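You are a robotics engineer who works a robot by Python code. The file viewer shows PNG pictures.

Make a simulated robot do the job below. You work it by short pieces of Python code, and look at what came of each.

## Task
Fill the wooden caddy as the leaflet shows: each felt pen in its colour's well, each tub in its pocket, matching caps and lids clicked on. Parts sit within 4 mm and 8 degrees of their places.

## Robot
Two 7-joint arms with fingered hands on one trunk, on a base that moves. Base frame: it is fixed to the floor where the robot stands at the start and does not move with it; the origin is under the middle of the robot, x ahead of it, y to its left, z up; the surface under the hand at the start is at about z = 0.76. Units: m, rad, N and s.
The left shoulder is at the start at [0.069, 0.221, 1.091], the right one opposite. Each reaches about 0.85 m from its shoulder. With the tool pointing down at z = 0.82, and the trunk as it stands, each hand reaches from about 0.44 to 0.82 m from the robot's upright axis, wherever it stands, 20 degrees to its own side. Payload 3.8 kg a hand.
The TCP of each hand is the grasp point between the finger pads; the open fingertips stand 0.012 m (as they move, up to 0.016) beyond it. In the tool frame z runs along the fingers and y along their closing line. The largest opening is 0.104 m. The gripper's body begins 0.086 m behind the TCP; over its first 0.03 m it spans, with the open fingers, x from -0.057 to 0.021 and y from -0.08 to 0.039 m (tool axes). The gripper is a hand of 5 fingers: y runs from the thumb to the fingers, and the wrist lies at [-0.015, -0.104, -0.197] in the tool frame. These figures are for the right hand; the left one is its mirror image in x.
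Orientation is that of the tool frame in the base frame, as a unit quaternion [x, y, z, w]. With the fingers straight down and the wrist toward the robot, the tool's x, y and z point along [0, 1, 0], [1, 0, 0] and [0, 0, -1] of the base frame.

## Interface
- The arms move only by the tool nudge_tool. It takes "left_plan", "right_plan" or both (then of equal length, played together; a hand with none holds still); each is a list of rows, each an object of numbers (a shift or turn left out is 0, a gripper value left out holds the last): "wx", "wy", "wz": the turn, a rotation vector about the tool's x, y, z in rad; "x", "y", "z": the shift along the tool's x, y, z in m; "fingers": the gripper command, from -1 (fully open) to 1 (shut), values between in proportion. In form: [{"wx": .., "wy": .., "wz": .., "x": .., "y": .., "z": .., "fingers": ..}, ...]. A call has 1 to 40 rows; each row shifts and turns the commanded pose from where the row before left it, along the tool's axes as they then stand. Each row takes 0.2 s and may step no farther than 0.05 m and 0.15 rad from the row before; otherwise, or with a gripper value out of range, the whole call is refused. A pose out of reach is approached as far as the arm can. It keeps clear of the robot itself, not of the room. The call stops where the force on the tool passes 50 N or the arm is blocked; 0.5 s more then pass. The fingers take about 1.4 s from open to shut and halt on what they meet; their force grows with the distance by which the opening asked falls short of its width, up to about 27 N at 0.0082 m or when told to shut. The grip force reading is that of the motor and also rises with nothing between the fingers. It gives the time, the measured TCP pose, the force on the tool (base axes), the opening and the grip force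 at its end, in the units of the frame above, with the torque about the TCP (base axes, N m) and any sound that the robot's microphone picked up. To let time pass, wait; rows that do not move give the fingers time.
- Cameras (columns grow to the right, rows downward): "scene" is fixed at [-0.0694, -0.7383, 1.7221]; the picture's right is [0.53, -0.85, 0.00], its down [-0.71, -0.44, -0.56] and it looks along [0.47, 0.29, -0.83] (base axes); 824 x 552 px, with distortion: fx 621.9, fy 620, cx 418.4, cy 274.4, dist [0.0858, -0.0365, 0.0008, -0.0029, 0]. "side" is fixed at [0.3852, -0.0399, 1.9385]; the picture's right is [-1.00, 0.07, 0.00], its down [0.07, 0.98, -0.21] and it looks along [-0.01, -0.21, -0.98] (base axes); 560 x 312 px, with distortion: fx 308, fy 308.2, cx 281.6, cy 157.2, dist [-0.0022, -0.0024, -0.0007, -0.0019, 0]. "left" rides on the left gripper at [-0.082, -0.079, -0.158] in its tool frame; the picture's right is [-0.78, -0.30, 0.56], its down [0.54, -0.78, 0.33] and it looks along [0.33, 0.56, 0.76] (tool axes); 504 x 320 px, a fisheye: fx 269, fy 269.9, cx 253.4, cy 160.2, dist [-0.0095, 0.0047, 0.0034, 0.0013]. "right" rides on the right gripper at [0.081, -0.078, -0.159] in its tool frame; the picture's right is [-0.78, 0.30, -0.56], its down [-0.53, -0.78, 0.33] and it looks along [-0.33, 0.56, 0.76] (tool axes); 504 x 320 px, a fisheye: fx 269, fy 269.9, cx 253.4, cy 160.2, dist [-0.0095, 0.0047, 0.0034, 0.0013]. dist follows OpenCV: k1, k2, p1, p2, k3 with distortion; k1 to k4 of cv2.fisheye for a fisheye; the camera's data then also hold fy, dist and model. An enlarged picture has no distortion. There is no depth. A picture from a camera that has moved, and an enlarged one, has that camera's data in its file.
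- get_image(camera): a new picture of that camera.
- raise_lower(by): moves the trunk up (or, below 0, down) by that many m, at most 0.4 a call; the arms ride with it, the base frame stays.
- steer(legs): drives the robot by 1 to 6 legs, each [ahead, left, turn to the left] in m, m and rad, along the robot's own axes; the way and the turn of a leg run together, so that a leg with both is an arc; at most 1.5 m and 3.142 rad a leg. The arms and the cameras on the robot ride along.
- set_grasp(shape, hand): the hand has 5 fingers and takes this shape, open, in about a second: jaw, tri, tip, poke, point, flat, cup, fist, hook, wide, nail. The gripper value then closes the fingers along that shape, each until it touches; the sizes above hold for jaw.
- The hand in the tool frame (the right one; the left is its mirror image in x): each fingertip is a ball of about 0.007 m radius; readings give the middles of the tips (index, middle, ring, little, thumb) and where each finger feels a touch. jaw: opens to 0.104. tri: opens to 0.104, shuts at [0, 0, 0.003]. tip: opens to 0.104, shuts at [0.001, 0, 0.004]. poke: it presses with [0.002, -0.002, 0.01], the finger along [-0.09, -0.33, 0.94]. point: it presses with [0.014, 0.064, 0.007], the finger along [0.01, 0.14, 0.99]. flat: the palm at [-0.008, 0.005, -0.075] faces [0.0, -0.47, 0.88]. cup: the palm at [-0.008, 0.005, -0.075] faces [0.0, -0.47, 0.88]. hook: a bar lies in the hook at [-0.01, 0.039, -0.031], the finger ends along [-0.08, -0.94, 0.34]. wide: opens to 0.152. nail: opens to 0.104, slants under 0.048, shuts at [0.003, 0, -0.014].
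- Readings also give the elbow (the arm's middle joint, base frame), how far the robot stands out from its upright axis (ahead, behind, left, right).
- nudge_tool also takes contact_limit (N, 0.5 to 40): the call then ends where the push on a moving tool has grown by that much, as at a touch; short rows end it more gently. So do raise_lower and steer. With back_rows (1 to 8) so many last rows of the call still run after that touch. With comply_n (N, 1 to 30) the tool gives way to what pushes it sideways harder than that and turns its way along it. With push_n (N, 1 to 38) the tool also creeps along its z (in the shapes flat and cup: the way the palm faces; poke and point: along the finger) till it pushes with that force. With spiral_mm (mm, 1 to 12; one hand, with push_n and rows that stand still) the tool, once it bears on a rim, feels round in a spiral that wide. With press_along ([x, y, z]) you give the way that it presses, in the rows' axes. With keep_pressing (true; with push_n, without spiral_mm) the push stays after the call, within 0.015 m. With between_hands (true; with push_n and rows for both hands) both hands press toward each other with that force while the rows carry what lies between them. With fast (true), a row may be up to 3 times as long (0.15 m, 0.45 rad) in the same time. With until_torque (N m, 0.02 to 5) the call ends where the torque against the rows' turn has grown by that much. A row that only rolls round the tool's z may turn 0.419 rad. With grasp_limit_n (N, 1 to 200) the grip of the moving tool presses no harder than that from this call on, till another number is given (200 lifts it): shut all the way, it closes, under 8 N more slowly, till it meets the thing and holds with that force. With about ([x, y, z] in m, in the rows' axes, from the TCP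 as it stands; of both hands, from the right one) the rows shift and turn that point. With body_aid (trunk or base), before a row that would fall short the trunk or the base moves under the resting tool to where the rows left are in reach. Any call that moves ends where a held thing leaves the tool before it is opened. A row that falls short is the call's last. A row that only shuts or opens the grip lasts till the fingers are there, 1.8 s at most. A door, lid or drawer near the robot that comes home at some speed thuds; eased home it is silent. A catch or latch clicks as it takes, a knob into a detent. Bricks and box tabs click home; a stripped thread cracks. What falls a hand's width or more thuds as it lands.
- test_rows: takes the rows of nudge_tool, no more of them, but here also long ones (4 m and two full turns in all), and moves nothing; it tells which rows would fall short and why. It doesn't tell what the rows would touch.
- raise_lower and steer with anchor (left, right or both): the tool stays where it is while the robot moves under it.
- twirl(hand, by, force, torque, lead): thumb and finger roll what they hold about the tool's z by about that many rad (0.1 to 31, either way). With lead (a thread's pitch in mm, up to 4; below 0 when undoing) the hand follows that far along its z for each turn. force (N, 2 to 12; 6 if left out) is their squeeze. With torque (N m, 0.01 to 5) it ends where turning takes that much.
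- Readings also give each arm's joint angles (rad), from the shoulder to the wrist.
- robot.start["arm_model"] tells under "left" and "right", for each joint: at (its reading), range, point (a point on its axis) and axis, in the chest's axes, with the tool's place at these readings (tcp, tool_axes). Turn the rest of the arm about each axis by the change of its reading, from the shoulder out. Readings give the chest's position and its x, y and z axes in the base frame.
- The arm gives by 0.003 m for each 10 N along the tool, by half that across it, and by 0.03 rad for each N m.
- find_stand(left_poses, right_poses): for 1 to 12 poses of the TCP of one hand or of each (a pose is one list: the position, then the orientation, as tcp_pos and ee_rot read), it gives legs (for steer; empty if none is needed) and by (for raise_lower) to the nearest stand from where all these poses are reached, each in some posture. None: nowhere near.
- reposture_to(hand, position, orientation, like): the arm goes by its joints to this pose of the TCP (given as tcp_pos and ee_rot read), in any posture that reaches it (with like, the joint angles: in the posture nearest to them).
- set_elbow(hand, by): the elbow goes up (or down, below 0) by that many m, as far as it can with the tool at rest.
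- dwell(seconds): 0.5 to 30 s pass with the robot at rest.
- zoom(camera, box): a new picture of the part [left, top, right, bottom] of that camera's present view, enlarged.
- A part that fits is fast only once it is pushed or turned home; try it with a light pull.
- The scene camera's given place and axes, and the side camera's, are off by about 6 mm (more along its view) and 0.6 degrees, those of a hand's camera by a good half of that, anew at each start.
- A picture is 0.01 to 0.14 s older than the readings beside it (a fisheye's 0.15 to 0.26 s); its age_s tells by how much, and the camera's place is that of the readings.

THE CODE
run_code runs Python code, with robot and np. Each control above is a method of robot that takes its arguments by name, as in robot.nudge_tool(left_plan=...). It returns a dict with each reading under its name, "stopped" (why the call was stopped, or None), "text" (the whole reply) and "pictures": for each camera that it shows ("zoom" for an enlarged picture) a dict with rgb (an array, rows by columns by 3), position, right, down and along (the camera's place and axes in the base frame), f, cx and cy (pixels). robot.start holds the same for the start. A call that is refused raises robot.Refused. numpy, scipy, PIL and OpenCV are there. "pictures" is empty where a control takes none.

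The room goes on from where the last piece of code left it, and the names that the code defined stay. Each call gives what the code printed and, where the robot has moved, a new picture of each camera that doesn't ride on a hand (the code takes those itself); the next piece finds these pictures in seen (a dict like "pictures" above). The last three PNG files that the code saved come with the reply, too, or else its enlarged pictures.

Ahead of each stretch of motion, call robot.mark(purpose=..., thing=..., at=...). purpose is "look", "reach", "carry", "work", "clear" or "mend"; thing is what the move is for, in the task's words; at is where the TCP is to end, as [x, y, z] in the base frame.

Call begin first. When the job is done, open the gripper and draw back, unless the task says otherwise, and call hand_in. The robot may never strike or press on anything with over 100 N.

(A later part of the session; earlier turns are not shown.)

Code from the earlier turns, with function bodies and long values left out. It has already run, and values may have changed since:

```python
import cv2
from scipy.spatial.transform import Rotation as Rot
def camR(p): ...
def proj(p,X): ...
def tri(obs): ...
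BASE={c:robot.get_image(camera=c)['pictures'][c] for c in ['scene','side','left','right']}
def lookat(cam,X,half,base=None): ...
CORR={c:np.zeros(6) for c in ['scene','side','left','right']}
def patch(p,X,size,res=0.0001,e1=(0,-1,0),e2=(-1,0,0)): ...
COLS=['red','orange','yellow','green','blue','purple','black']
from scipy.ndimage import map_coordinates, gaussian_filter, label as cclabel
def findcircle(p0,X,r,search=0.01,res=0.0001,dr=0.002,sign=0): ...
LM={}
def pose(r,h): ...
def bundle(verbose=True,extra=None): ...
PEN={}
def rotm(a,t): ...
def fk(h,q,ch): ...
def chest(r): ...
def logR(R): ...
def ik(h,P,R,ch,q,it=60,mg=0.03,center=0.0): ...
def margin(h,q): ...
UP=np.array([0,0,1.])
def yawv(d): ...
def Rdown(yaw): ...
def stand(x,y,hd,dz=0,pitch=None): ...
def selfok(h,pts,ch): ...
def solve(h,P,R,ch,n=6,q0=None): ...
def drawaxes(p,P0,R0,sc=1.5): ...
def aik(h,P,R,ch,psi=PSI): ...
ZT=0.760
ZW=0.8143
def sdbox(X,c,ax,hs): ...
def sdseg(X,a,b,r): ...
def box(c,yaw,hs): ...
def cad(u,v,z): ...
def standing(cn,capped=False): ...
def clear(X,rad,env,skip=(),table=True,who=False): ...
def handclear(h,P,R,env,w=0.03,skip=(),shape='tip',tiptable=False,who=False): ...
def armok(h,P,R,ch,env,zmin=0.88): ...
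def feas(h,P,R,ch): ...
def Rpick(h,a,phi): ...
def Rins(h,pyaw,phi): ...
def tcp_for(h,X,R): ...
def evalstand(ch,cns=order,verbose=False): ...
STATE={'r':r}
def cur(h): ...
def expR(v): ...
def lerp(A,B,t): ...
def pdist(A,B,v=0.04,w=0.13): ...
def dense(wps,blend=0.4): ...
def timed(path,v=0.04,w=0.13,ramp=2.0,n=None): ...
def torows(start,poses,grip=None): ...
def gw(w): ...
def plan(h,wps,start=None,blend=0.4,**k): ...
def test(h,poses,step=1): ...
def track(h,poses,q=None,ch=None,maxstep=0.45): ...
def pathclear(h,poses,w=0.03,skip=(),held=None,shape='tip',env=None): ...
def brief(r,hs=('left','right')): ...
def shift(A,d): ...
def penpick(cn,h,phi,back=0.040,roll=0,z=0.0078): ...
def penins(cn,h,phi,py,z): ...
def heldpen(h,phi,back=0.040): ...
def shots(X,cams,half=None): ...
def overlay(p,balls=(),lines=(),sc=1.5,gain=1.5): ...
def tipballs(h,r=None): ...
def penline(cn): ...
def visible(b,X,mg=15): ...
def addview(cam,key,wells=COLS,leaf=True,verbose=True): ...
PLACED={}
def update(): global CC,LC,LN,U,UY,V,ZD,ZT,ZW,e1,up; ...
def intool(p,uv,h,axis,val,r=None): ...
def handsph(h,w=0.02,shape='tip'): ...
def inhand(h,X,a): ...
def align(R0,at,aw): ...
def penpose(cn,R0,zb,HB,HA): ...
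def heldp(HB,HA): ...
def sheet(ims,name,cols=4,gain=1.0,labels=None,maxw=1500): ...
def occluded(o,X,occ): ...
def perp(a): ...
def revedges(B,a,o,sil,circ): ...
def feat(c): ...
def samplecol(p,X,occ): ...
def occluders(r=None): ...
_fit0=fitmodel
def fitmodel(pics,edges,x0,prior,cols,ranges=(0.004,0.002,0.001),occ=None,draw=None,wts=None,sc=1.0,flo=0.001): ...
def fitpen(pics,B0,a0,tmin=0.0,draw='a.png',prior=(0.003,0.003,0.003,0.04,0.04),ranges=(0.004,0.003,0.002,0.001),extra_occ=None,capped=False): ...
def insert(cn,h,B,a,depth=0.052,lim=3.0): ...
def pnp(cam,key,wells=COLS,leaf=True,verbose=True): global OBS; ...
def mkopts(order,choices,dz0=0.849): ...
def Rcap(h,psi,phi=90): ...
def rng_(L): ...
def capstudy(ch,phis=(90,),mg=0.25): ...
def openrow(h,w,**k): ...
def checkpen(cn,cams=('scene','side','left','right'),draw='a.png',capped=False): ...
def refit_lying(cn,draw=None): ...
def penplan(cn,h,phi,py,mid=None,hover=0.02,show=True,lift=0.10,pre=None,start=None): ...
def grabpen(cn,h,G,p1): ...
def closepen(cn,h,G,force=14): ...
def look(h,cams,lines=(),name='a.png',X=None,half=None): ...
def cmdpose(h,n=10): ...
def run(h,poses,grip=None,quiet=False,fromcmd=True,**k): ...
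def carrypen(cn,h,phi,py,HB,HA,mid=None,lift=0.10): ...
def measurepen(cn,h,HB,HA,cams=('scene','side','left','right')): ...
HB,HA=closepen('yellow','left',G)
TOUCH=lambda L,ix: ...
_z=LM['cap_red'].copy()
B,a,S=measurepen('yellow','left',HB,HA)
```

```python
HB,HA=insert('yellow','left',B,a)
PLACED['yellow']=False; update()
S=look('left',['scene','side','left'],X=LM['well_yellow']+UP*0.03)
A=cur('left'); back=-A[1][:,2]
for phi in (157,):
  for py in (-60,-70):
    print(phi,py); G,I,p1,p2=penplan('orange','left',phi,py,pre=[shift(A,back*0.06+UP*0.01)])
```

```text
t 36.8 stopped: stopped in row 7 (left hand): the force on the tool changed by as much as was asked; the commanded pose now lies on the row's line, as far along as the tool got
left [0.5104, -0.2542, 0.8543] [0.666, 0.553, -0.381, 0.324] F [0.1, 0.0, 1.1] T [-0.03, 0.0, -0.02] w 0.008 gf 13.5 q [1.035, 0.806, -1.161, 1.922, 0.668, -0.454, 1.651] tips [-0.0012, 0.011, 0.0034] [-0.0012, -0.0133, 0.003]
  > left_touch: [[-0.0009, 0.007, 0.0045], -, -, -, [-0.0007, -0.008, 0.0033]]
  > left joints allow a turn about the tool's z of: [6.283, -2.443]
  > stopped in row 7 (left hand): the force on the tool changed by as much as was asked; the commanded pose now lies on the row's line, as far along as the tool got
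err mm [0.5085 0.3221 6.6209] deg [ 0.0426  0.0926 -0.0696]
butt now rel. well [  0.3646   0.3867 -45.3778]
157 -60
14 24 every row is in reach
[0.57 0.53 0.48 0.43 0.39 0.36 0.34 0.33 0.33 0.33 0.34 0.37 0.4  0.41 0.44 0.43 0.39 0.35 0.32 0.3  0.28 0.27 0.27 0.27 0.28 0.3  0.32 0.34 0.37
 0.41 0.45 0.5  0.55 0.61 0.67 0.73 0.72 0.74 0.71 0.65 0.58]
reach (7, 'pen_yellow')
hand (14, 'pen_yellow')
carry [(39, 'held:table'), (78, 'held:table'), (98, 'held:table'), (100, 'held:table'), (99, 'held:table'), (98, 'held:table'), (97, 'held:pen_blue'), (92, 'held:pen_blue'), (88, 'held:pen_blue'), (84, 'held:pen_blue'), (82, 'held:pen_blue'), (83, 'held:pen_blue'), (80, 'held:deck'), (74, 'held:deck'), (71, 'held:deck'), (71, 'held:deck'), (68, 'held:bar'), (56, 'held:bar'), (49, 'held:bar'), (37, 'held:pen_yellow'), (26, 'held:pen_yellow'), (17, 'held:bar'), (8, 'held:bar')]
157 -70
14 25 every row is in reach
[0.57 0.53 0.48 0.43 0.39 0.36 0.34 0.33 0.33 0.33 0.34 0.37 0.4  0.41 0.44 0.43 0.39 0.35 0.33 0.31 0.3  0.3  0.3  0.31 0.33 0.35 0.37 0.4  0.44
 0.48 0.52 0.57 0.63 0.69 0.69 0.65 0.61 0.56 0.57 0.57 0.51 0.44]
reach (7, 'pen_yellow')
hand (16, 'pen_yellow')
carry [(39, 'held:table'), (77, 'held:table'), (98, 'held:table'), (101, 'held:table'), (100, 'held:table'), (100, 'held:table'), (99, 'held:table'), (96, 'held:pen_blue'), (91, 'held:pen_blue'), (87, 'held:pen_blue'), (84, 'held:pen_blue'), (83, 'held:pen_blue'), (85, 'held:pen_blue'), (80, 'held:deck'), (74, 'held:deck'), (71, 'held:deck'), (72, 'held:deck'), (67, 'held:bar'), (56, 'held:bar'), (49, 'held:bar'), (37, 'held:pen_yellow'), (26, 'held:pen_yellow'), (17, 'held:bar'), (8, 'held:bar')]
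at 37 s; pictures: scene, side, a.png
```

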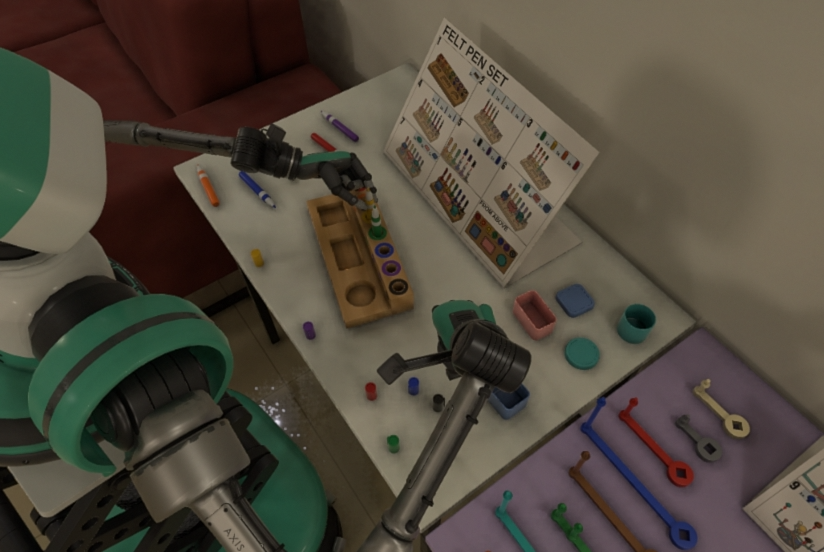

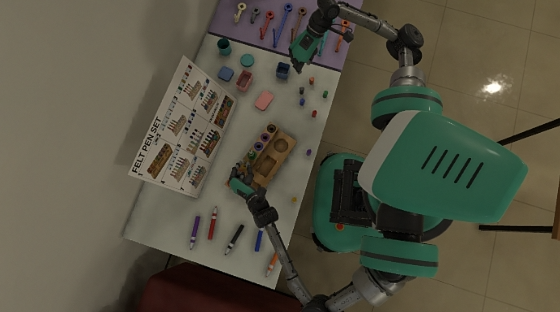

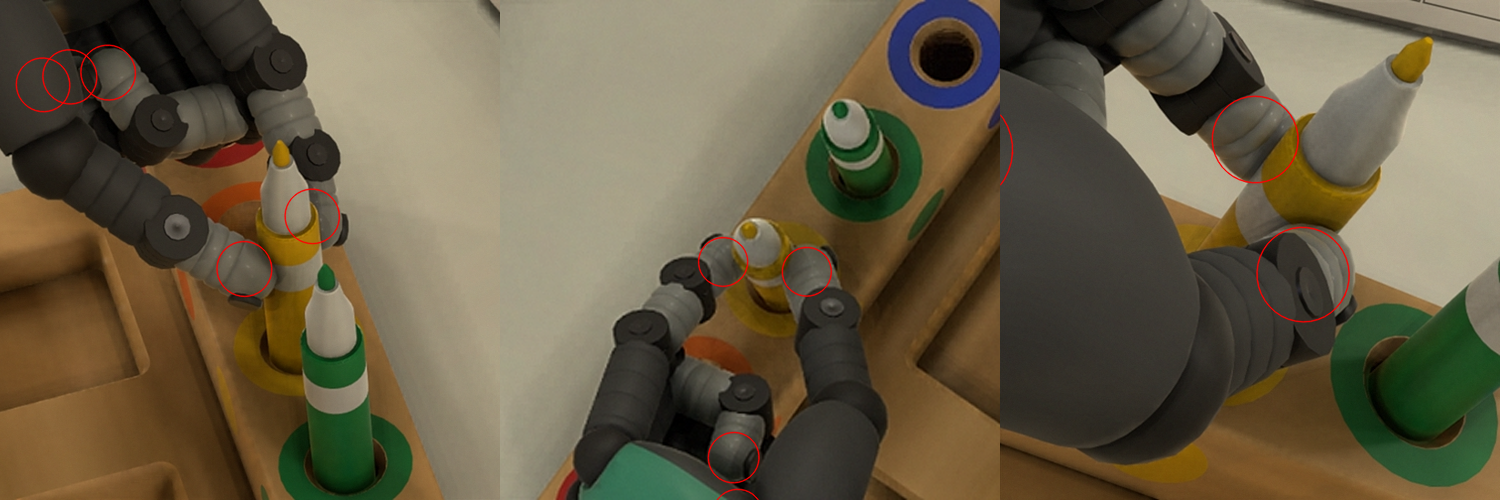

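```python
robot.mark(purpose='clear',thing='yellow felt pen',at=list(map(float,A[0]+back*0.06)))
r=openrow('left',0.030)
G,I,p1,p2=penplan('orange','left',155,-62,pre=[shift(A,back*0.06+UP*0.01)])
r=grabpen('orange','left',G,p1)
S=look('left',['scene','side','left'],[penline('orange')])
B,a=checkpen('yellow',('scene','side','right'),'b.png')
```

```text
14 24 every row is in reach
[0.57 0.53 0.48 0.43 0.39 0.37 0.35 0.34 0.34 0.35 0.36 0.39 0.43 0.44 0.47 0.45 0.41 0.38 0.34 0.32 0.31 0.3  0.3  0.31 0.32 0.33 0.35 0.38 0.41
 0.45 0.49 0.54 0.59 0.65 0.71 0.7  0.67 0.68 0.69 0.66 0.59]
reach (7, 'pen_yellow')
hand (14, 'pen_yellow')
carry [(39, 'held:table'), (78, 'held:table'), (98, 'held:table'), (100, 'held:table'), (99, 'held:table'), (99, 'held:table'), (97, 'held:pen_blue'), (92, 'held:pen_blue'), (88, 'held:pen_blue'), (84, 'held:pen_blue'), (82, 'held:pen_blue'), (83, 'held:pen_blue'), (81, 'held:deck'), (74, 'held:deck'), (71, 'held:deck'), (71, 'held:deck'), (68, 'held:bar'), (56, 'held:bar'), (49, 'held:bar'), (38, 'held:pen_yellow'), (26, 'held:pen_yellow'), (17, 'held:bar'), (8, 'held:bar')]
t 41.6 stopped: None
left [0.4397, 0.1124, 0.7956] [0.846, 0.485, -0.19, 0.108] F [-0.6, 0.0, 0.3] T [-0.01, 0.04, 0.01] w 0.0308 gf 0.1 q [1.201, 1.777, -1.433, 2.077, 2.147, -0.55, -0.33] tips [-0.0003, 0.0213, 0.0039] [-0.0002, -0.0229, 0.003]
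  > left joints allow a turn about the tool's z of: [2.967, -0.175]
err mm [-0.7886 -0.174   1.059 ] deg [-0.1827  0.2109 -0.0679]
t 43.3 stopped: stopped in row 2 (left hand): the force on the tool changed by as much as was asked; the commanded pose now lies on the row's line, as far along as the tool got
left [0.4404, 0.1114, 0.7718] [0.847, 0.486, -0.185, 0.107] F [-0.4, 0.8, 1.6] T [0.03, 0.05, -0.01] w 0.0306 gf 0.1 q [1.175, 1.742, -1.464, 2.049, 2.147, -0.499, -0.37] tips [-0.0003, 0.0213, 0.0039] [-0.0002, -0.0229, 0.003]
  > left_touch: [-, -, -, -, [0.006, -0.0239, 0.0116]]
  > left joints allow a turn about the tool's z of: [2.967, 0.0]
  > stopped in row 2 (left hand): the force on the tool changed by as much as was asked; the commanded pose now lies on the row's line, as far along as the tool got
err mm [-0.0886 -1.174   2.259 ] deg [ 0.2268 -0.228   0.0137]
side error mm -0.5116217562668209 pinch z 0.7689485014695596
pen fit n {'scene': 46, 'side': 54, 'right': 20} inl 0.84 float {'right': [0.1, 0.0, 0.5]} butt [ 0.5054 -0.2593  0.7701] axis [ 0.0233 -0.0131  0.9996]
yellow butt rel well [ -2.92     1.603  -45.3653] nib rel well [-0.0217 -0.0254 79.0903] tilt 1.5301108963309693
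at 43 s; pictures: scene, side, a.png, b.png
```

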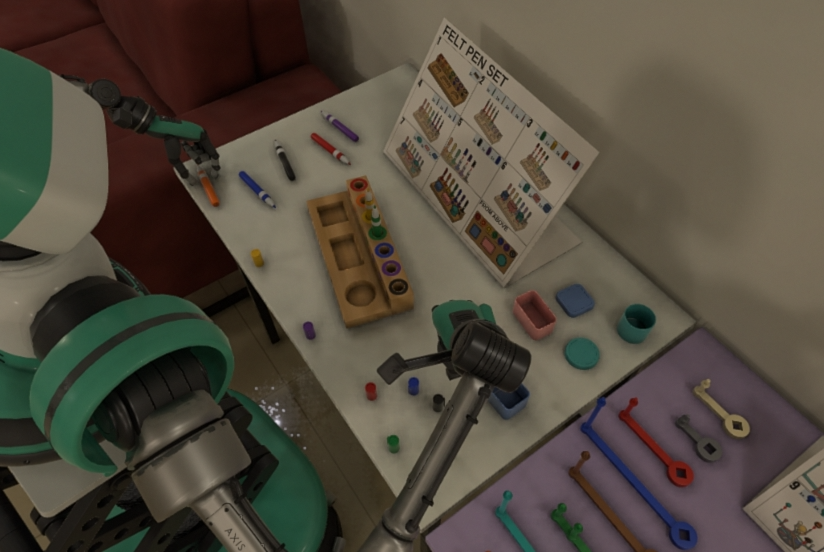

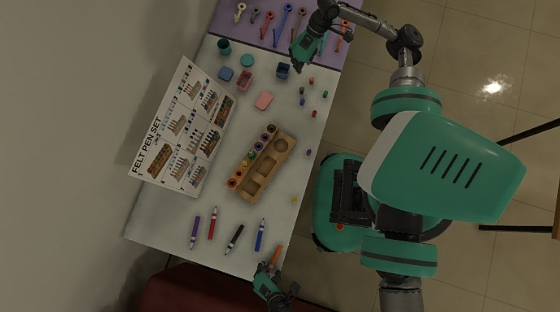

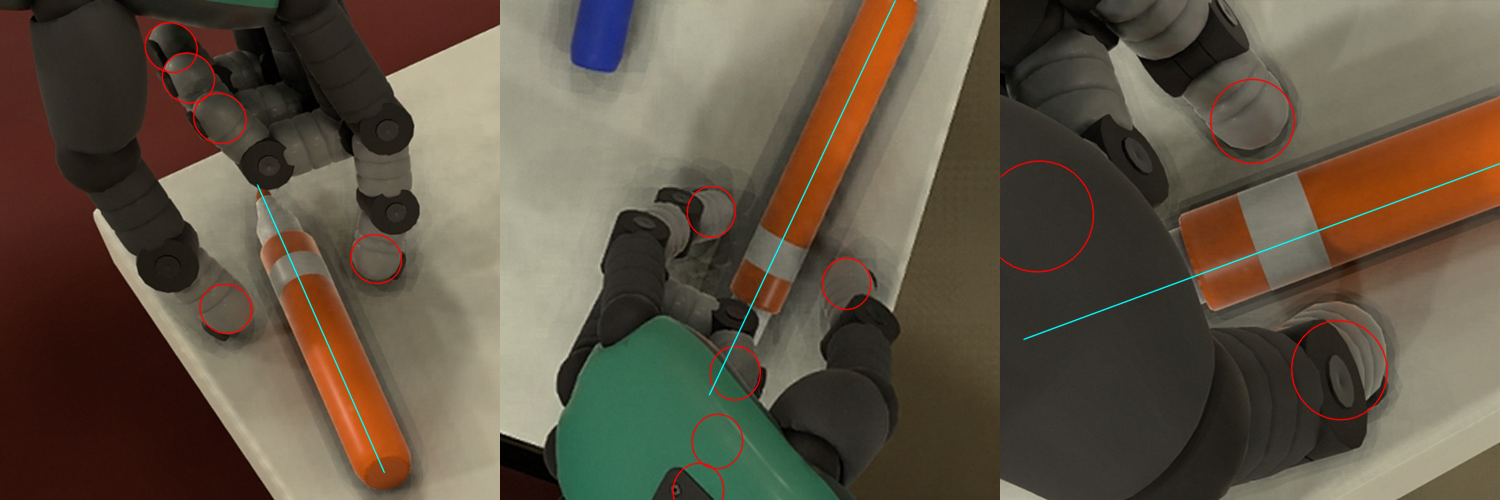

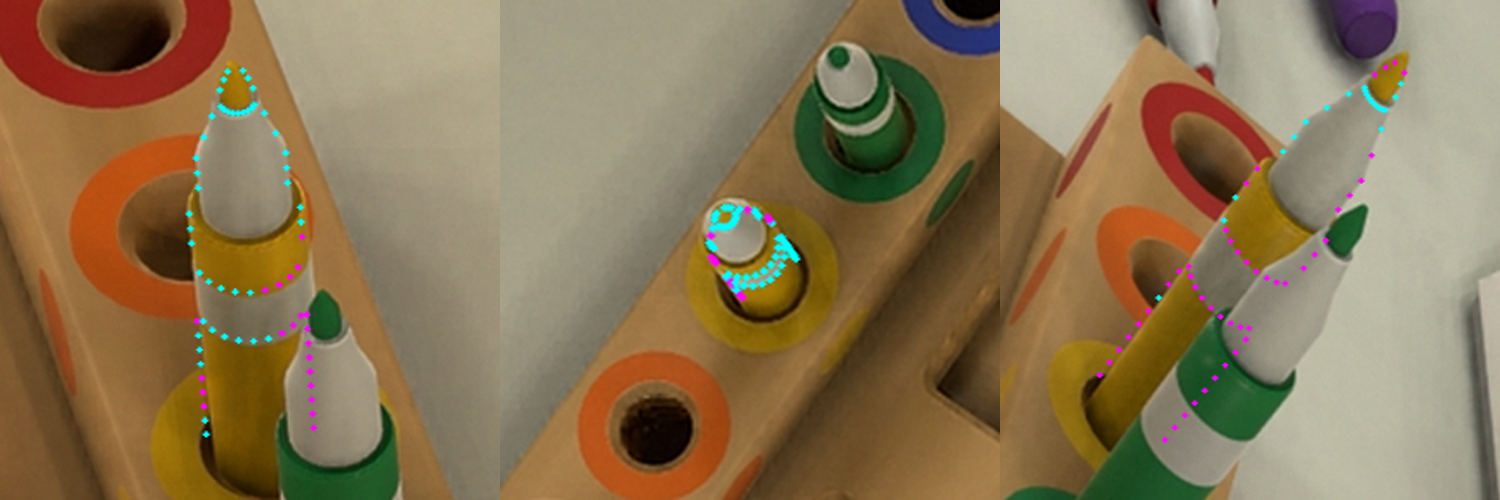

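```python
def closepen(cn,h,G,force=14):
    P,R_=cur(h); C=cmdpose(h,6); ey=float((G[0]-C)@R_[:,1]); d=R_.T@(UP*np.clip(P[2]-C[2]+0.0002,0,0.0012))+np.array([0,np.clip(ey,-0.002,0.002),0])
    r=robot.nudge_tool(**{h+'_plan':[dict(x=d[0],y=d[1],z=d[2],fingers=gw(0.021)),dict(fingers=1.0)]},grasp_limit_n=force); STATE['r']=r; brief(r,(h,))
    t=r[h+'_fingertips']; sep=t[0][1]-t[4][1]; print('tip separation',sep); assert 0.021<sep<0.029
    HB,HA=inhand(h,PEN[cn]['nib']-PEN[cn]['a']*0.1207+UP*0.001,PEN[cn]['a']); HB[1]=(t[0][1]+t[4][1])/2; return HB,HA
HB,HA=closepen('orange','left',G)
r=carrypen('orange','left',155,-62,HB,HA)
B,a,S=measurepen('orange','left',HB,HA)
```

```text
t 44.6 stopped: None
left [0.4406, 0.1114, 0.7722] [0.848, 0.485, -0.185, 0.107] F [0.0, -0.7, -0.5] T [-0.04, 0.01, 0.01] w 0.0182 gf 13.9 q [1.176, 1.742, -1.464, 2.049, 2.147, -0.499, -0.37] tips [-0.0006, 0.0128, 0.0036] [0.0001, -0.0115, 0.0014]
  > left_mean force: [-0.09, 0.2, 0.29]
  > left_touch: [[-0.0006, 0.0076, 0.0042], -, -, -, [0.0011, -0.007, 0.0037]]
  > right_mean force: [0.1, 0.01, -0.02]
  > left joints allow a turn about the tool's z of: [2.967, 0.0]
tip separation 0.024300000000000002
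every row is in reach (26, 'held:pen_yellow')
t 49.9 stopped: None
left [0.5345, -0.2254, 0.9064] [0.723, -0.43, 0.465, 0.277] F [-0.2, -0.1, 0.6] T [0.04, 0.0, 0.02] w 0.0155 gf 13.9 q [1.295, 0.791, -1.168, 1.618, 2.314, -0.887, -2.503] tips [-0.0021, 0.0135, 0.0037] [-0.0012, -0.0113, 0.0018]
  > left_touch: [[-0.0011, 0.0087, 0.0037], -, -, -, [-0.0008, -0.0056, 0.0036]]
  > left joints allow a turn about the tool's z of: [3.84, -3.491]
err mm [ 0.999  -0.1794  1.6653] deg [-0.2565  0.0621  0.4921]
pen fit n {'scene': 74, 'side': 33, 'left': 68} inl 0.85 float {'left': [0.9, 4.1, 0.3]} butt [ 0.5364 -0.2321  0.8219] axis [-0.0012  0.0032  1.    ]
butt-well [ 1.7254 -3.7637  6.4899] tilt 0.19688047122671665 vs predicted [ 0.7864 -3.2297 -3.1882]
at 50 s; pictures: scene, side, a.png
```

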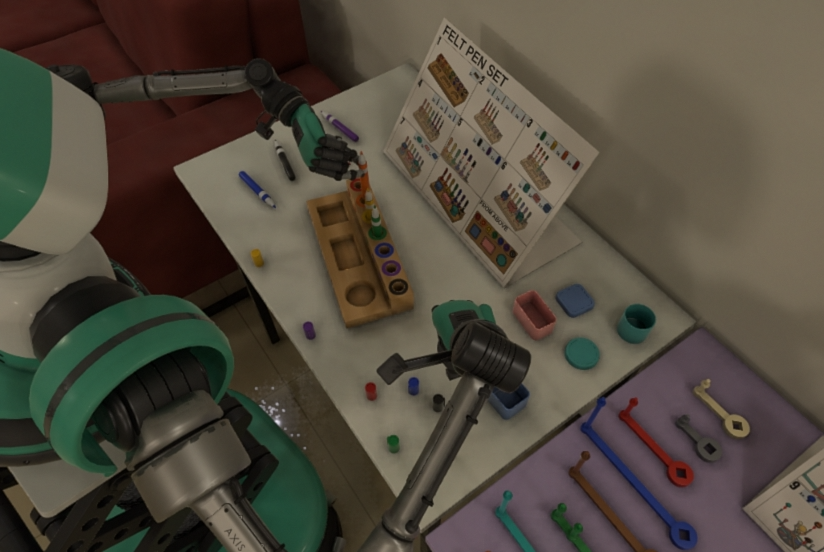

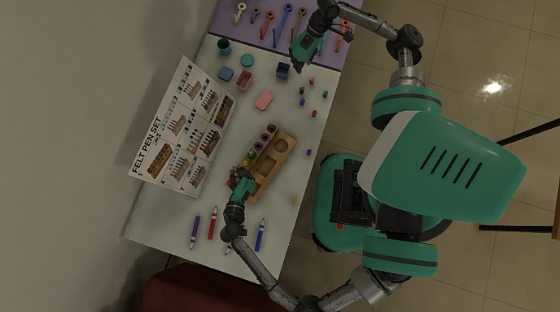

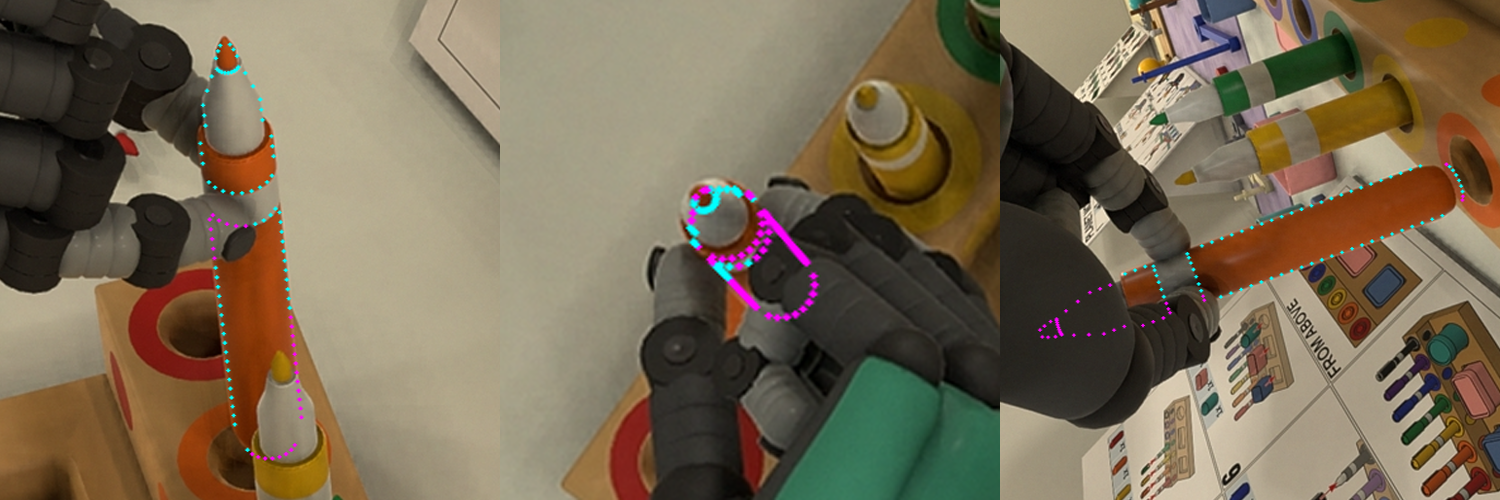

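```python
def cor(p,d=None):
    d=(CORR[p['cam']]+p.get('dpose',0)) if d is None else d
    R=camR(p); q=dict(p); q['position']=p['position']+R@d[:3]; R2=R@Rot.from_rotvec(d[3:]).as_matrix()
    q['right'],q['down'],q['along']=R2.T
    return q
def fitmodel(pics,edges,x0,prior,cols,ranges=(0.004,0.002,0.001),occ=None,draw=None,wts=None,sc=1.0,flo=0.001):
    n=len(x0); cams=list(pics); pos={c:cor(p)['position'] for c,p in pics.items()}
    def e2(x,o):
        k=[i for i,c in enumerate(cams) if np.allclose(pos[c],o)][0]; d=x[n+3*k:n+3*k+3]; X,N,T=edges(x[:n],o-d); return X+d,N,T
    pr=list(prior)
    for c in cams: pr+=[(0.0003 if 'dpose' in pics[c] else flo) if pics[c]['cam'] in('left','right') else 0.00015]*3
    x,info=_fit0(pics,e2,np.r_[x0,np.zeros(3*len(cams))],pr,cols,ranges,occ,draw,wts,sc)
    return x[:n],info.split(' sd')[0]+' float '+str({c:np.round(x[n+3*k:n+3*k+3]*1000,1).tolist() for k,c in enumerate(cams) if pics[c]['cam'] in('left','right')})
o=pnp('left','t',wells=['red','orange'])
if o: S['left']['dpose']=o[0]
def blob(p,X,size=0.012):
    q=cor(p); d=X-q['position']; d/=np.linalg.norm(d); u,v=perp(d); im,P=patch(q,X,size,0.0001,u,v); return im,P,q
nib=B+a*0.1195; obs=[];ims=[]
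for c in ('scene','side'):
    im,P,q=blob(S[c],nib); f=im.astype(float); ch=f/f.sum(-1,keepdims=True); m=ch[...,0]>0.52; lb,n=cclabel(m); k=lb[50:70,50:70].max(); m=lb==k
    obs.append((q,proj(q,P[m].mean(0)))); im=im.copy(); im[m]//=2; ims.append(cv2.resize(im,None,fx=3,fy=3))
Xn,e=tri(obs); print(Xn,e,(Xn-nib)*1000,'rel well',(Xn-LM['well_orange'])*1000); sheet(ims,'b.png',2,gain=1.5)
P0,R0=cur('left'); a1=R0@HA
ex=np.array([[*(LM['well_'+k]+UP*t),0.008] for k in PLACED for t in np.arange(0,0.085,0.008)])
B,a=fitpen(S,Xn-a1*0.1195,a1,extra_occ=ex,ranges=(0.002,0.0015,0.001),prior=(0.001,0.001,0.001,0.03,0.03)); print((B-LM['well_orange'])*1000)
```

```text
left 11 true-read at TCP mm [-1.1118  1.0934  0.1531] rot deg [-0.0894  0.0204 -0.2047] rms 0.1405421599020832
[ 0.5362 -0.2317  0.9415] [6.029234400375758e-05, 6.029234400389165e-05] [0.0001 0.0085 0.061 ] rel well [  1.5839  -3.3698 126.0502]
pen fit n {'scene': 74, 'side': 49, 'left': 70} inl 0.83 float {'left': [0.1, 0.2, 0.3]} butt [ 0.5364 -0.2319  0.8221] axis [-0.0018  0.0027  1.    ]
[ 1.8229 -3.6373  6.6659]
at 50 s; pictures: b.png, a.png
```

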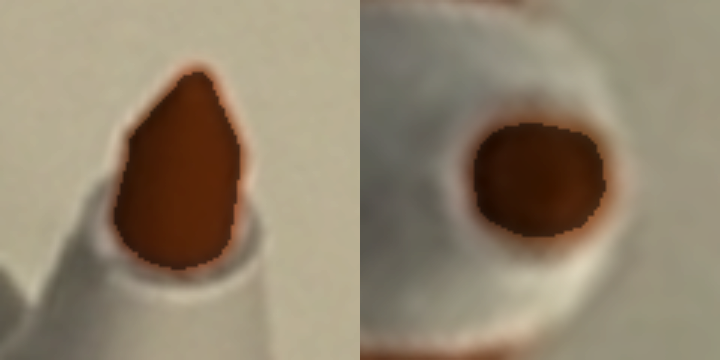

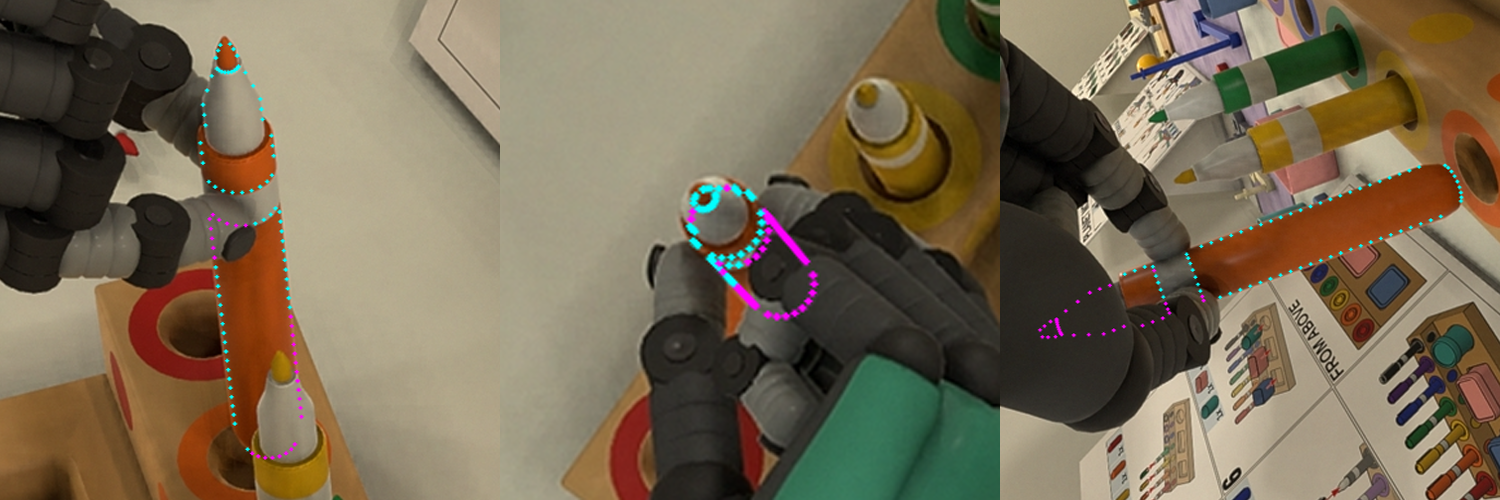

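```python
def insert(cn,h,B,a,depth=0.050,lim=3.0):
    HB,HA=inhand(h,B,a); R_=cur(h)[1]; gap=B[2]-ZW
    A=penpose(cn,R_,min(gap*0.5,0.003),HB,HA); E=penpose(cn,R_,-depth,HB,HA)
    ps=[A]+[lerp(A,E,t) for t in np.linspace(0,1,7)[1:]]
    r=run(h,ps,contact_limit=lim); P,R_=cur(h); d=(P+R_@HB-LM['well_'+cn])*1000; print('butt now rel. well',d); return d
def views(X,cams,size=0.075,dopnp=True):
    S={}
    for c in cams:
        b=robot.get_image(camera=c)['pictures'][c]
        if visible(b,X):
            S[c]=lookat(c,X,min(110,max(b['f']*size/np.linalg.norm(X-b['position']),{'side':26,'scene':46}.get(c,42))),b)
            if c in('left','right') and dopnp:
                o=pnp(c,'t',wells=[k for k in COLS if k not in PLACED])
                if o: S[c]['dpose']=o[0]
    return S
def penocc(cn):
    ex=[[*(LM['well_'+k]+UP*t),0.008] for k in PLACED if k!=cn for t in np.arange(0,0.085,0.008)]; return np.array(ex)
def measurepen(cn,h,HB,HA,cams=('scene','side','left','right')):
    P0,R0=cur(h); S=views(P0+R0@(HB+HA*0.06),cams)
    B,a=fitpen(S,P0+R0@HB,R0@HA,extra_occ=penocc(cn),ranges=(0.005,0.004,0.003,0.002,0.001))
    print('butt-well',(B-LM['well_'+cn])*1000,'tilt',np.degrees(np.arccos(a[2])),'vs predicted',(B-P0-R0@HB)*1000); return B,a,S
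d=insert('orange','left',B,a)
PLACED['orange']=False; update()
S=look('left',['scene','side','left'],X=LM['well_orange']+UP*0.03)
A=cur('left'); back=-A[1][:,2]
G=penpick('red','left',15,z=0.0115)
for py in (-100,):
    G,I,p1,p2=penplan('red','left',15,py,pre=[shift(A,back*0.06+UP*0.01),(np.array([0.56,-0.10,0.95]),lerp(A,G,0.35)[1])])
```

```text
t 53.0 stopped: stopped in row 7 (left hand): the force on the tool changed by as much as was asked; the commanded pose now lies on the row's line, as far along as the tool got
left [0.533, -0.2223, 0.8539] [0.723, -0.43, 0.464, 0.276] F [-0.1, -0.6, 0.8] T [0.04, -0.03, -0.01] w 0.0154 gf 13.6 q [1.208, 0.775, -1.183, 1.571, 2.325, -0.869, -2.623] tips [-0.0009, 0.013, 0.0032] [-0.0012, -0.0113, 0.0018]
  > left_touch: [[-0.002, 0.0085, 0.0042], -, -, -, [-0.0003, -0.0051, 0.0046]]
  > left joints allow a turn about the tool's z of: [3.84, -3.142]
  > stopped in row 7 (left hand): the force on the tool changed by as much as was asked; the commanded pose now lies on the row's line, as far along as the tool got
err mm [ 0.1681 -0.3111  4.1458] deg [-0.0216 -0.0717  0.0215]
butt now rel. well [  0.276   -0.3421 -45.8501]
24 17 every row is in reach
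[0.44 0.52 0.67 0.64 0.59 0.54 0.5  0.46 0.43 0.41 0.4  0.39 0.4  0.42 0.45 0.49 0.54 0.58 0.51 0.44 0.39 0.43 0.5  0.52 0.56 0.54 0.47 0.4  0.39
 0.44 0.49 0.56 0.64 0.72 0.71 0.69 0.68 0.66 0.65 0.65 0.69 0.7  0.75 0.8 ]
reach (7, 'pen_orange')
hand (22, 'bar')
carry [(40, 'held:table'), (79, 'held:table'), (89, 'held:bar'), (91, 'held:bar'), (91, 'held:table'), (89, 'held:table'), (87, 'held:pen_orange'), (83, 'held:pen_orange'), (80, 'held:bar'), (65, 'held:bar'), (52, 'held:bar'), (45, 'held:bar'), (45, 'held:pen_orange'), (28, 'held:pen_orange'), (17, 'held:bar'), (8, 'held:bar')]
at 53 s; pictures: scene, side, a.png
```

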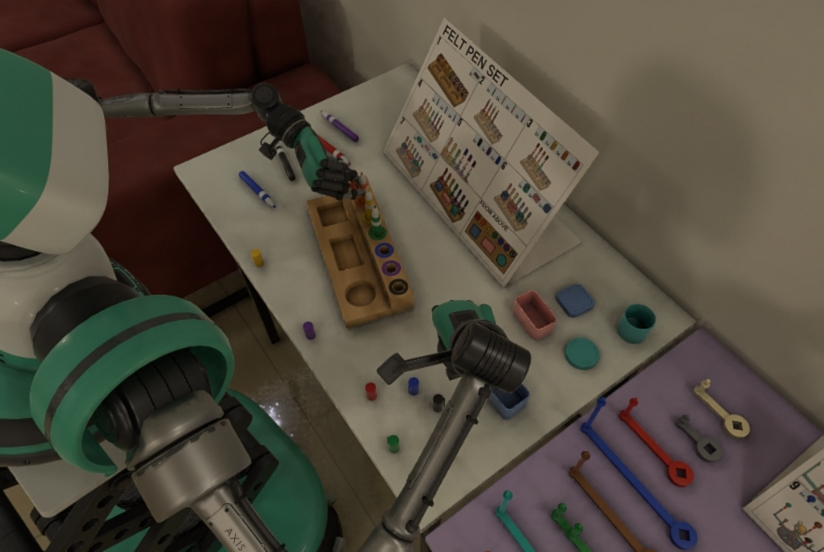

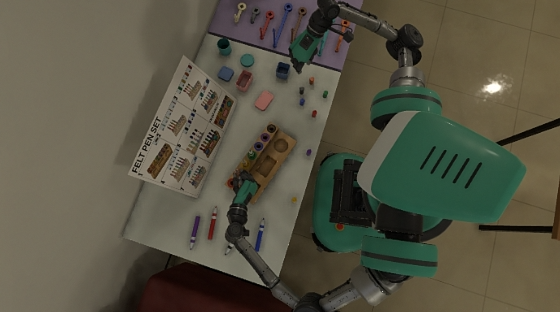

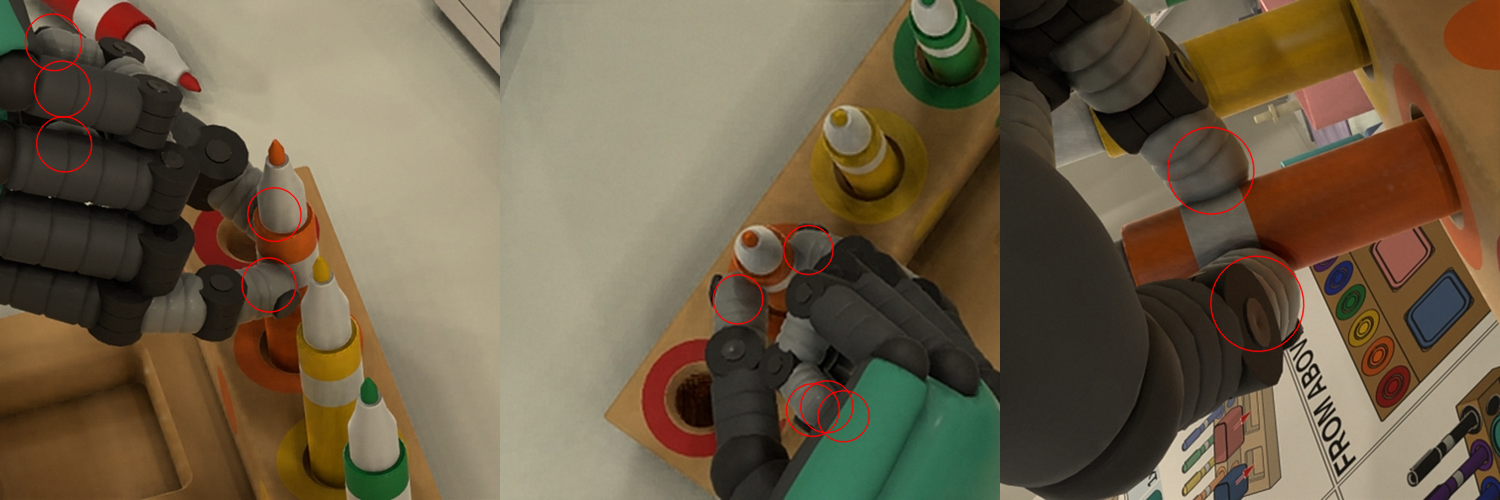

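```python
pc=pathclear('left',p1+[G],0.03,skip=('pen_red',)); print(pc)
assert min(pc[2:])[0]>12
robot.mark(purpose='clear',thing='orange felt pen',at=list(map(float,A[0]+back*0.06)))
r=openrow('left',0.028)
r=grabpen('red','left',G,p1)
S=look('left',['scene','side','left'],[penline('red')])
```

```text
[(7, 'pen_orange'), (25, 'pen_orange'), (44, 'pen_orange'), (49, 'pen_orange'), (57, 'pen_orange'), (68, 'pen_orange'), (80, 'pen_orange'), (89, 'pen_orange'), (96, 'pen_orange'), (103, 'pen_orange'), (108, 'pen_orange'), (111, 'pen_orange'), (113, 'pen_orange'), (115, 'pen_orange'), (117, 'pen_orange'), (120, 'pen_orange'), (122, 'bar'), (121, 'bar'), (118, 'pen_purple'), (109, 'pen_purple'), (93, 'pen_purple'), (58, 'pen_purple'), (35, 'pen_purple'), (29, 'pen_purple'), (22, 'table')]
t 59.8 stopped: None
left [0.6413, -0.0766, 0.796] [0.777, 0.615, 0.106, -0.082] F [-0.1, -0.1, 0.2] T [-0.01, 0.01, -0.01] w 0.0264 gf 0.0 q [1.435, 0.656, -1.379, 1.573, 0.632, -1.321, 0.873] tips [-0.0009, 0.0214, 0.0042] [0.0003, -0.0229, 0.0021]
  > left joints allow a turn about the tool's z of: [1.745, -1.745]
err mm [-0.4997  1.2475  1.0757] deg [ 0.3539 -0.2566 -0.2275]
t 61.6 stopped: stopped in row 2 (left hand): the force on the tool changed by as much as was asked; the commanded pose now lies on the row's line, as far along as the tool got
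left [0.6411, -0.0776, 0.7725] [0.777, 0.616, 0.1, -0.082] F [0.3, -0.5, 1.8] T [0.02, 0.05, -0.01] w 0.0295 gf 0.1 q [1.41, 0.644, -1.405, 1.539, 0.614, -1.274, 0.892] tips [-0.0005, 0.0213, 0.0039] [0.0003, -0.0229, 0.0021]
  > left_touch: [-, -, -, -, [-0.0027, -0.0267, 0.0127]]
  > left joints allow a turn about the tool's z of: [1.745, -1.745]
  > stopped in row 2 (left hand): the force on the tool changed by as much as was asked; the commanded pose now lies on the row's line, as far along as the tool got
err mm [-0.6997  0.2475  2.5757] deg [-0.0819  0.2678 -0.0827]
side error mm 0.7274390814914631 pinch z 0.7696785558485821
at 62 s; pictures: scene, side, a.png
```

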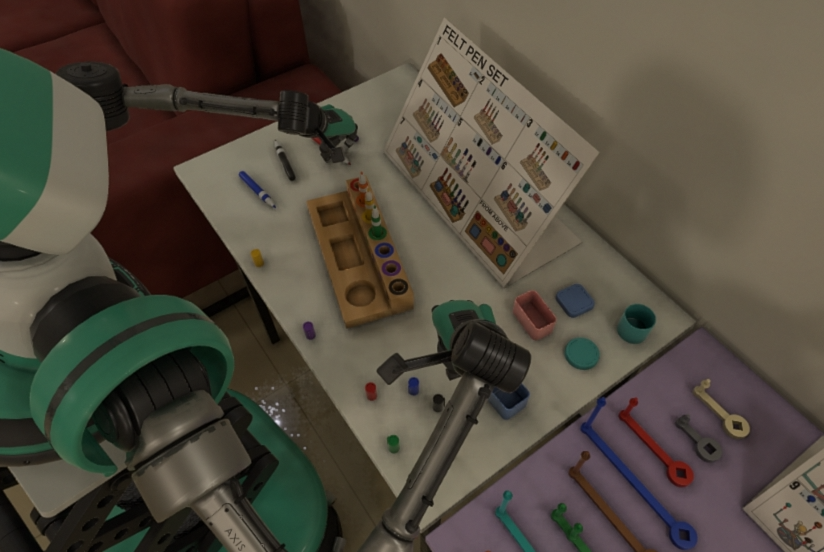

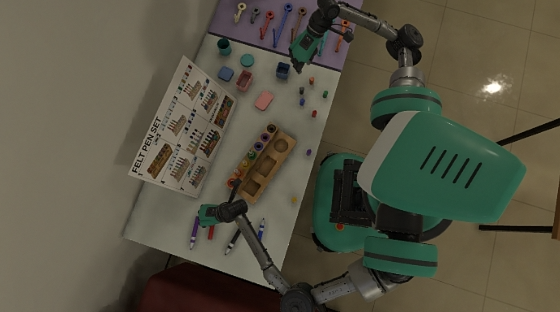

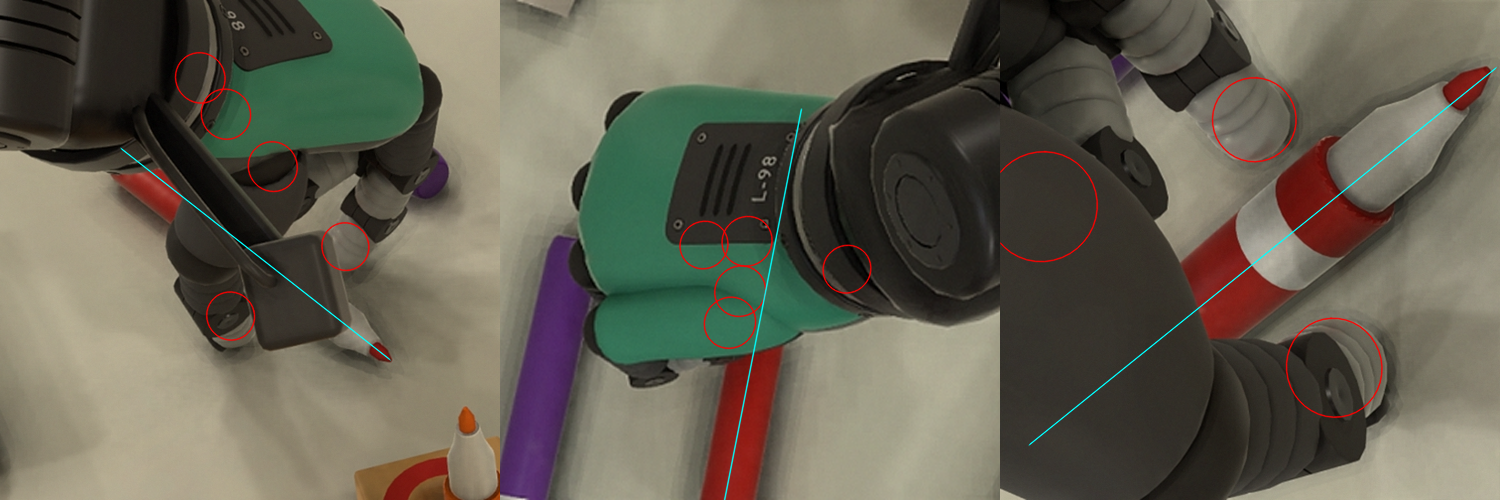

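```python
HB,HA=closepen('red','left',G)
r=carrypen('red','left',15,-100,HB,HA)
B,a,S=measurepen('red','left',HB,HA)
```

```text
t 63.3 stopped: None
left [0.6414, -0.0778, 0.7725] [0.777, 0.616, 0.1, -0.082] F [-0.4, -0.6, -0.4] T [-0.02, 0.02, -0.01] w 0.0148 gf 13.7 q [1.41, 0.642, -1.405, 1.538, 0.616, -1.274, 0.892] tips [-0.0012, 0.0125, 0.0029] [0.0004, -0.013, 0.0024]
  > left_touch: [[-0.0012, 0.008, 0.0019], -, -, -, [-0.0012, -0.0076, 0.0044]]
  > left joints allow a turn about the tool's z of: [1.745, -1.571]
tip separation 0.025500000000000002
every row is in reach (28, 'held:pen_orange')
t 67.2 stopped: None
left [0.5627, -0.1925, 0.9056] [0.609, 0.508, -0.463, 0.395] F [-0.3, -0.4, -1.6] T [-0.01, 0.01, 0.0] w 0.0147 gf 13.8 q [0.873, 0.881, -0.869, 1.813, 1.569, -0.3, 0.864] tips [-0.0012, 0.0125, 0.0029] [0.0004, -0.013, 0.0024]
  > left_touch: [[-0.0016, 0.0087, 0.0026], -, -, -, [-0.0007, -0.0074, 0.0038]]
  > left joints allow a turn about the tool's z of: [0.0, 0.0]
err mm [ 0.9556 -0.3981  0.92  ] deg [ 0.0417 -0.546   0.1382]
left 18 true-read at TCP mm [-0.0344  2.1457 -0.0841] rot deg [ 0.0557 -0.0761  0.0165] rms 0.1450568786653148
pen fit n {'scene': 69, 'side': 49, 'left': 46} inl 0.81 float {'left': [0.1, 0.2, 0.3]} butt [ 0.5623 -0.1992  0.8224] axis [-0.0149  0.0087  0.9999]
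butt-well [ 1.2658 -3.5796  6.9858] tilt 0.9894732327865203 vs predicted [-0.4721 -3.2398 -1.9826]
at 67 s; pictures: scene, side, a.png
```

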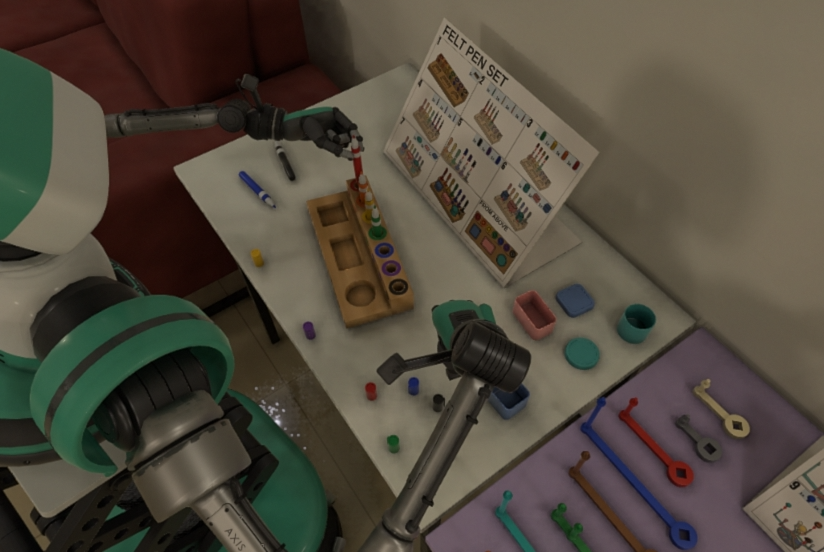

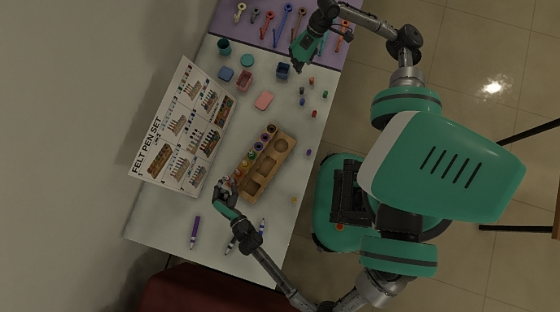

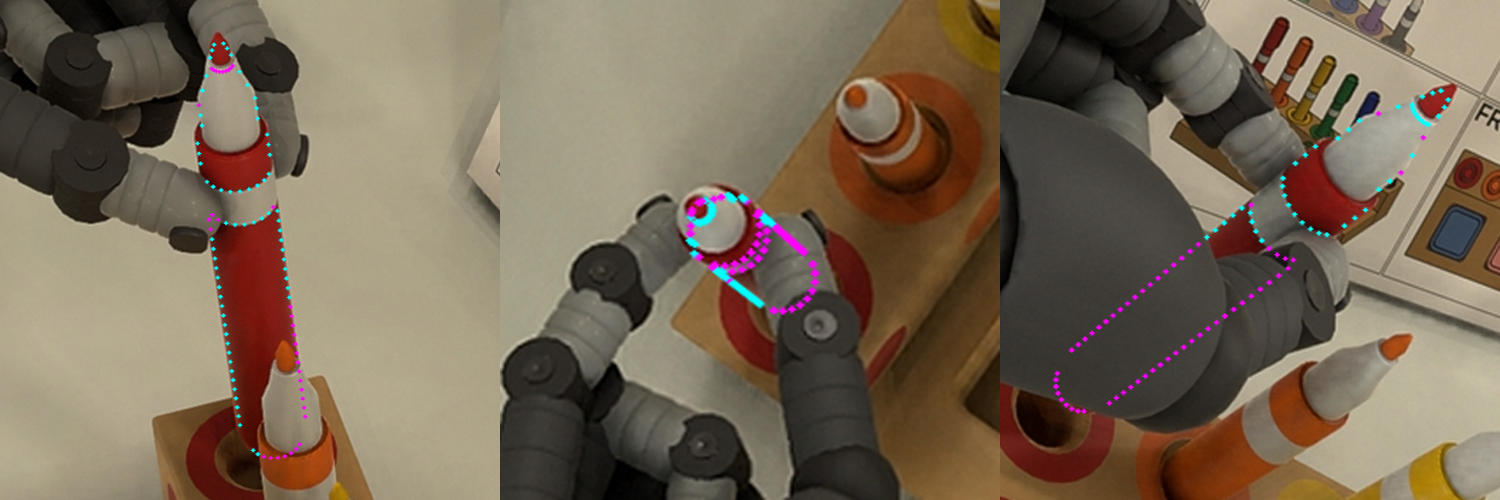

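```python
def caddycheck():
    out=[]
    for cam in ('scene','side'):
        for cn in COLS:
            p=lookat(cam,LM['well_'+cn],{'scene':46,'side':26}[cam],BASE[cam]); Xc,rr,q,uv,im=findcircle(p,LM['well_'+cn],0.0175,0.004)
            if q>0.6 and abs(rr-0.0175)<0.0004: out.append((cam,cn,np.round((Xc-LM['well_'+cn])[:2]*1000,1).tolist()))
    print(out); return out
caddycheck()
d=insert('red','left',B,a)
PLACED['red']=False; update()
S=look('left',['scene','side','left'],X=LM['well_red']+UP*0.03)
print(STATE['r']['chest position'],STATE['r']['right_tcp_pos'])
capstudy(chest(STATE['r']),phis=(90,75,60),mg=0.2)
```

```text
[('scene', 'green', [0.0, -0.1]), ('scene', 'blue', [-0.0, -0.0]), ('scene', 'purple', [0.0, 0.0]), ('scene', 'black', [-0.0, 0.0]), ('side', 'red', [0.0, -0.0]), ('side', 'orange', [0.0, 0.1]), ('side', 'yellow', [-0.0, -0.0]), ('side', 'green', [0.0, 0.0]), ('side', 'blue', [-0.0, -0.1]), ('side', 'purple', [-0.0, 0.0]), ('side', 'black', [-0.1, -0.1])]
t 70.3 stopped: stopped in row 7 (left hand): the force on the tool changed by as much as was asked; the commanded pose now lies on the row's line, as far along as the tool got
left [0.5625, -0.1906, 0.8513] [0.605, 0.513, -0.468, 0.389] F [0.3, 0.1, 1.2] T [0.01, -0.02, -0.02] w 0.0147 gf 14.1 q [0.747, 0.806, -0.81, 1.721, 1.731, -0.307, 0.586] tips [-0.0012, 0.0125, 0.0029] [-0.001, -0.0127, 0.0024]
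  > left_touch: [[-0.0017, 0.008, 0.0031], -, -, -, [0.0, -0.0071, 0.0042]]
  > left joints allow a turn about the tool's z of: [0.0, 0.0]
  > stopped in row 7 (left hand): the force on the tool changed by as much as was asked; the commanded pose now lies on the row's line, as far along as the tool got
err mm [-0.1739 -0.9519  2.5923] deg [-0.2886  0.2839  0.0405]
butt now rel. well [ -0.5821  -1.3725 -47.3132]
[0.0103, -0.1224, 1.0958] [0.2717, -0.5651, 0.952]
   red right 90 -170..-150,80..180  |  -70..110  turn -16
   red right 75 -170..-160,50..180  |  -90..80  turn -16
   red right 60 -170..-170,20..180  |  -100..60  turn -16
   orange right 90 10..150  |  -90..120  turn -87
   orange right 75 -10..130  |  -110..90  turn -87
   orange right 60 -30..120  |  -110..70  turn -87
   yellow left 90 -170..-110,40..180  |  -150..60  turn -156
   yellow left 75 -170..-80,70..180  |  -120..80  turn -156
   yellow left 60 -170..-70,80..180  |  -100..80  turn -156
   yellow right 90 -170..-130,-80..10,40..180  |  -110..140  turn -156
   yellow right 75 -80..-30,30..180  |  -120..110  turn -156
   yellow right 60 30..150  |  -120..80  turn -156
   green right 90 60..120  |  -120..150  turn 139
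   green right 75 30..110  |  -130..120  turn 139
   green right 60 0..90  |  -140..90  turn 139
   blue right 90 -170..-170,40..170  |  -130..160  turn 63
   blue right 75 10..160  |  -140..130  turn 63
   blue right 60 0..130  |  -140..-60,-30..100  turn 63
   purple left 90 -170..-40,0..0,140..180  |  -150..20  turn -4
   purple left 75 -170..-50,170..180  |  -120..40  turn -4
   purple left 60 -160..-50  |  -100..40  turn -4
   purple right 90 -170..-100,110..180  |  -130..170  turn -4
   purple right 75 -170..-120,80..180  |  -150..-50,-20..140  turn -4
   purple right 60 -170..-130,50..180  |  -150..-80,-10..100  turn -4
   black right 90 20..150  |  -130..-40,10..170  turn -79
   black right 75 0..130  |  -150..-80,0..140  turn -79
   black right 60 -20..110  |  -150..-100,-10..110  turn -79
at 70 s; pictures: scene, side, a.png
```

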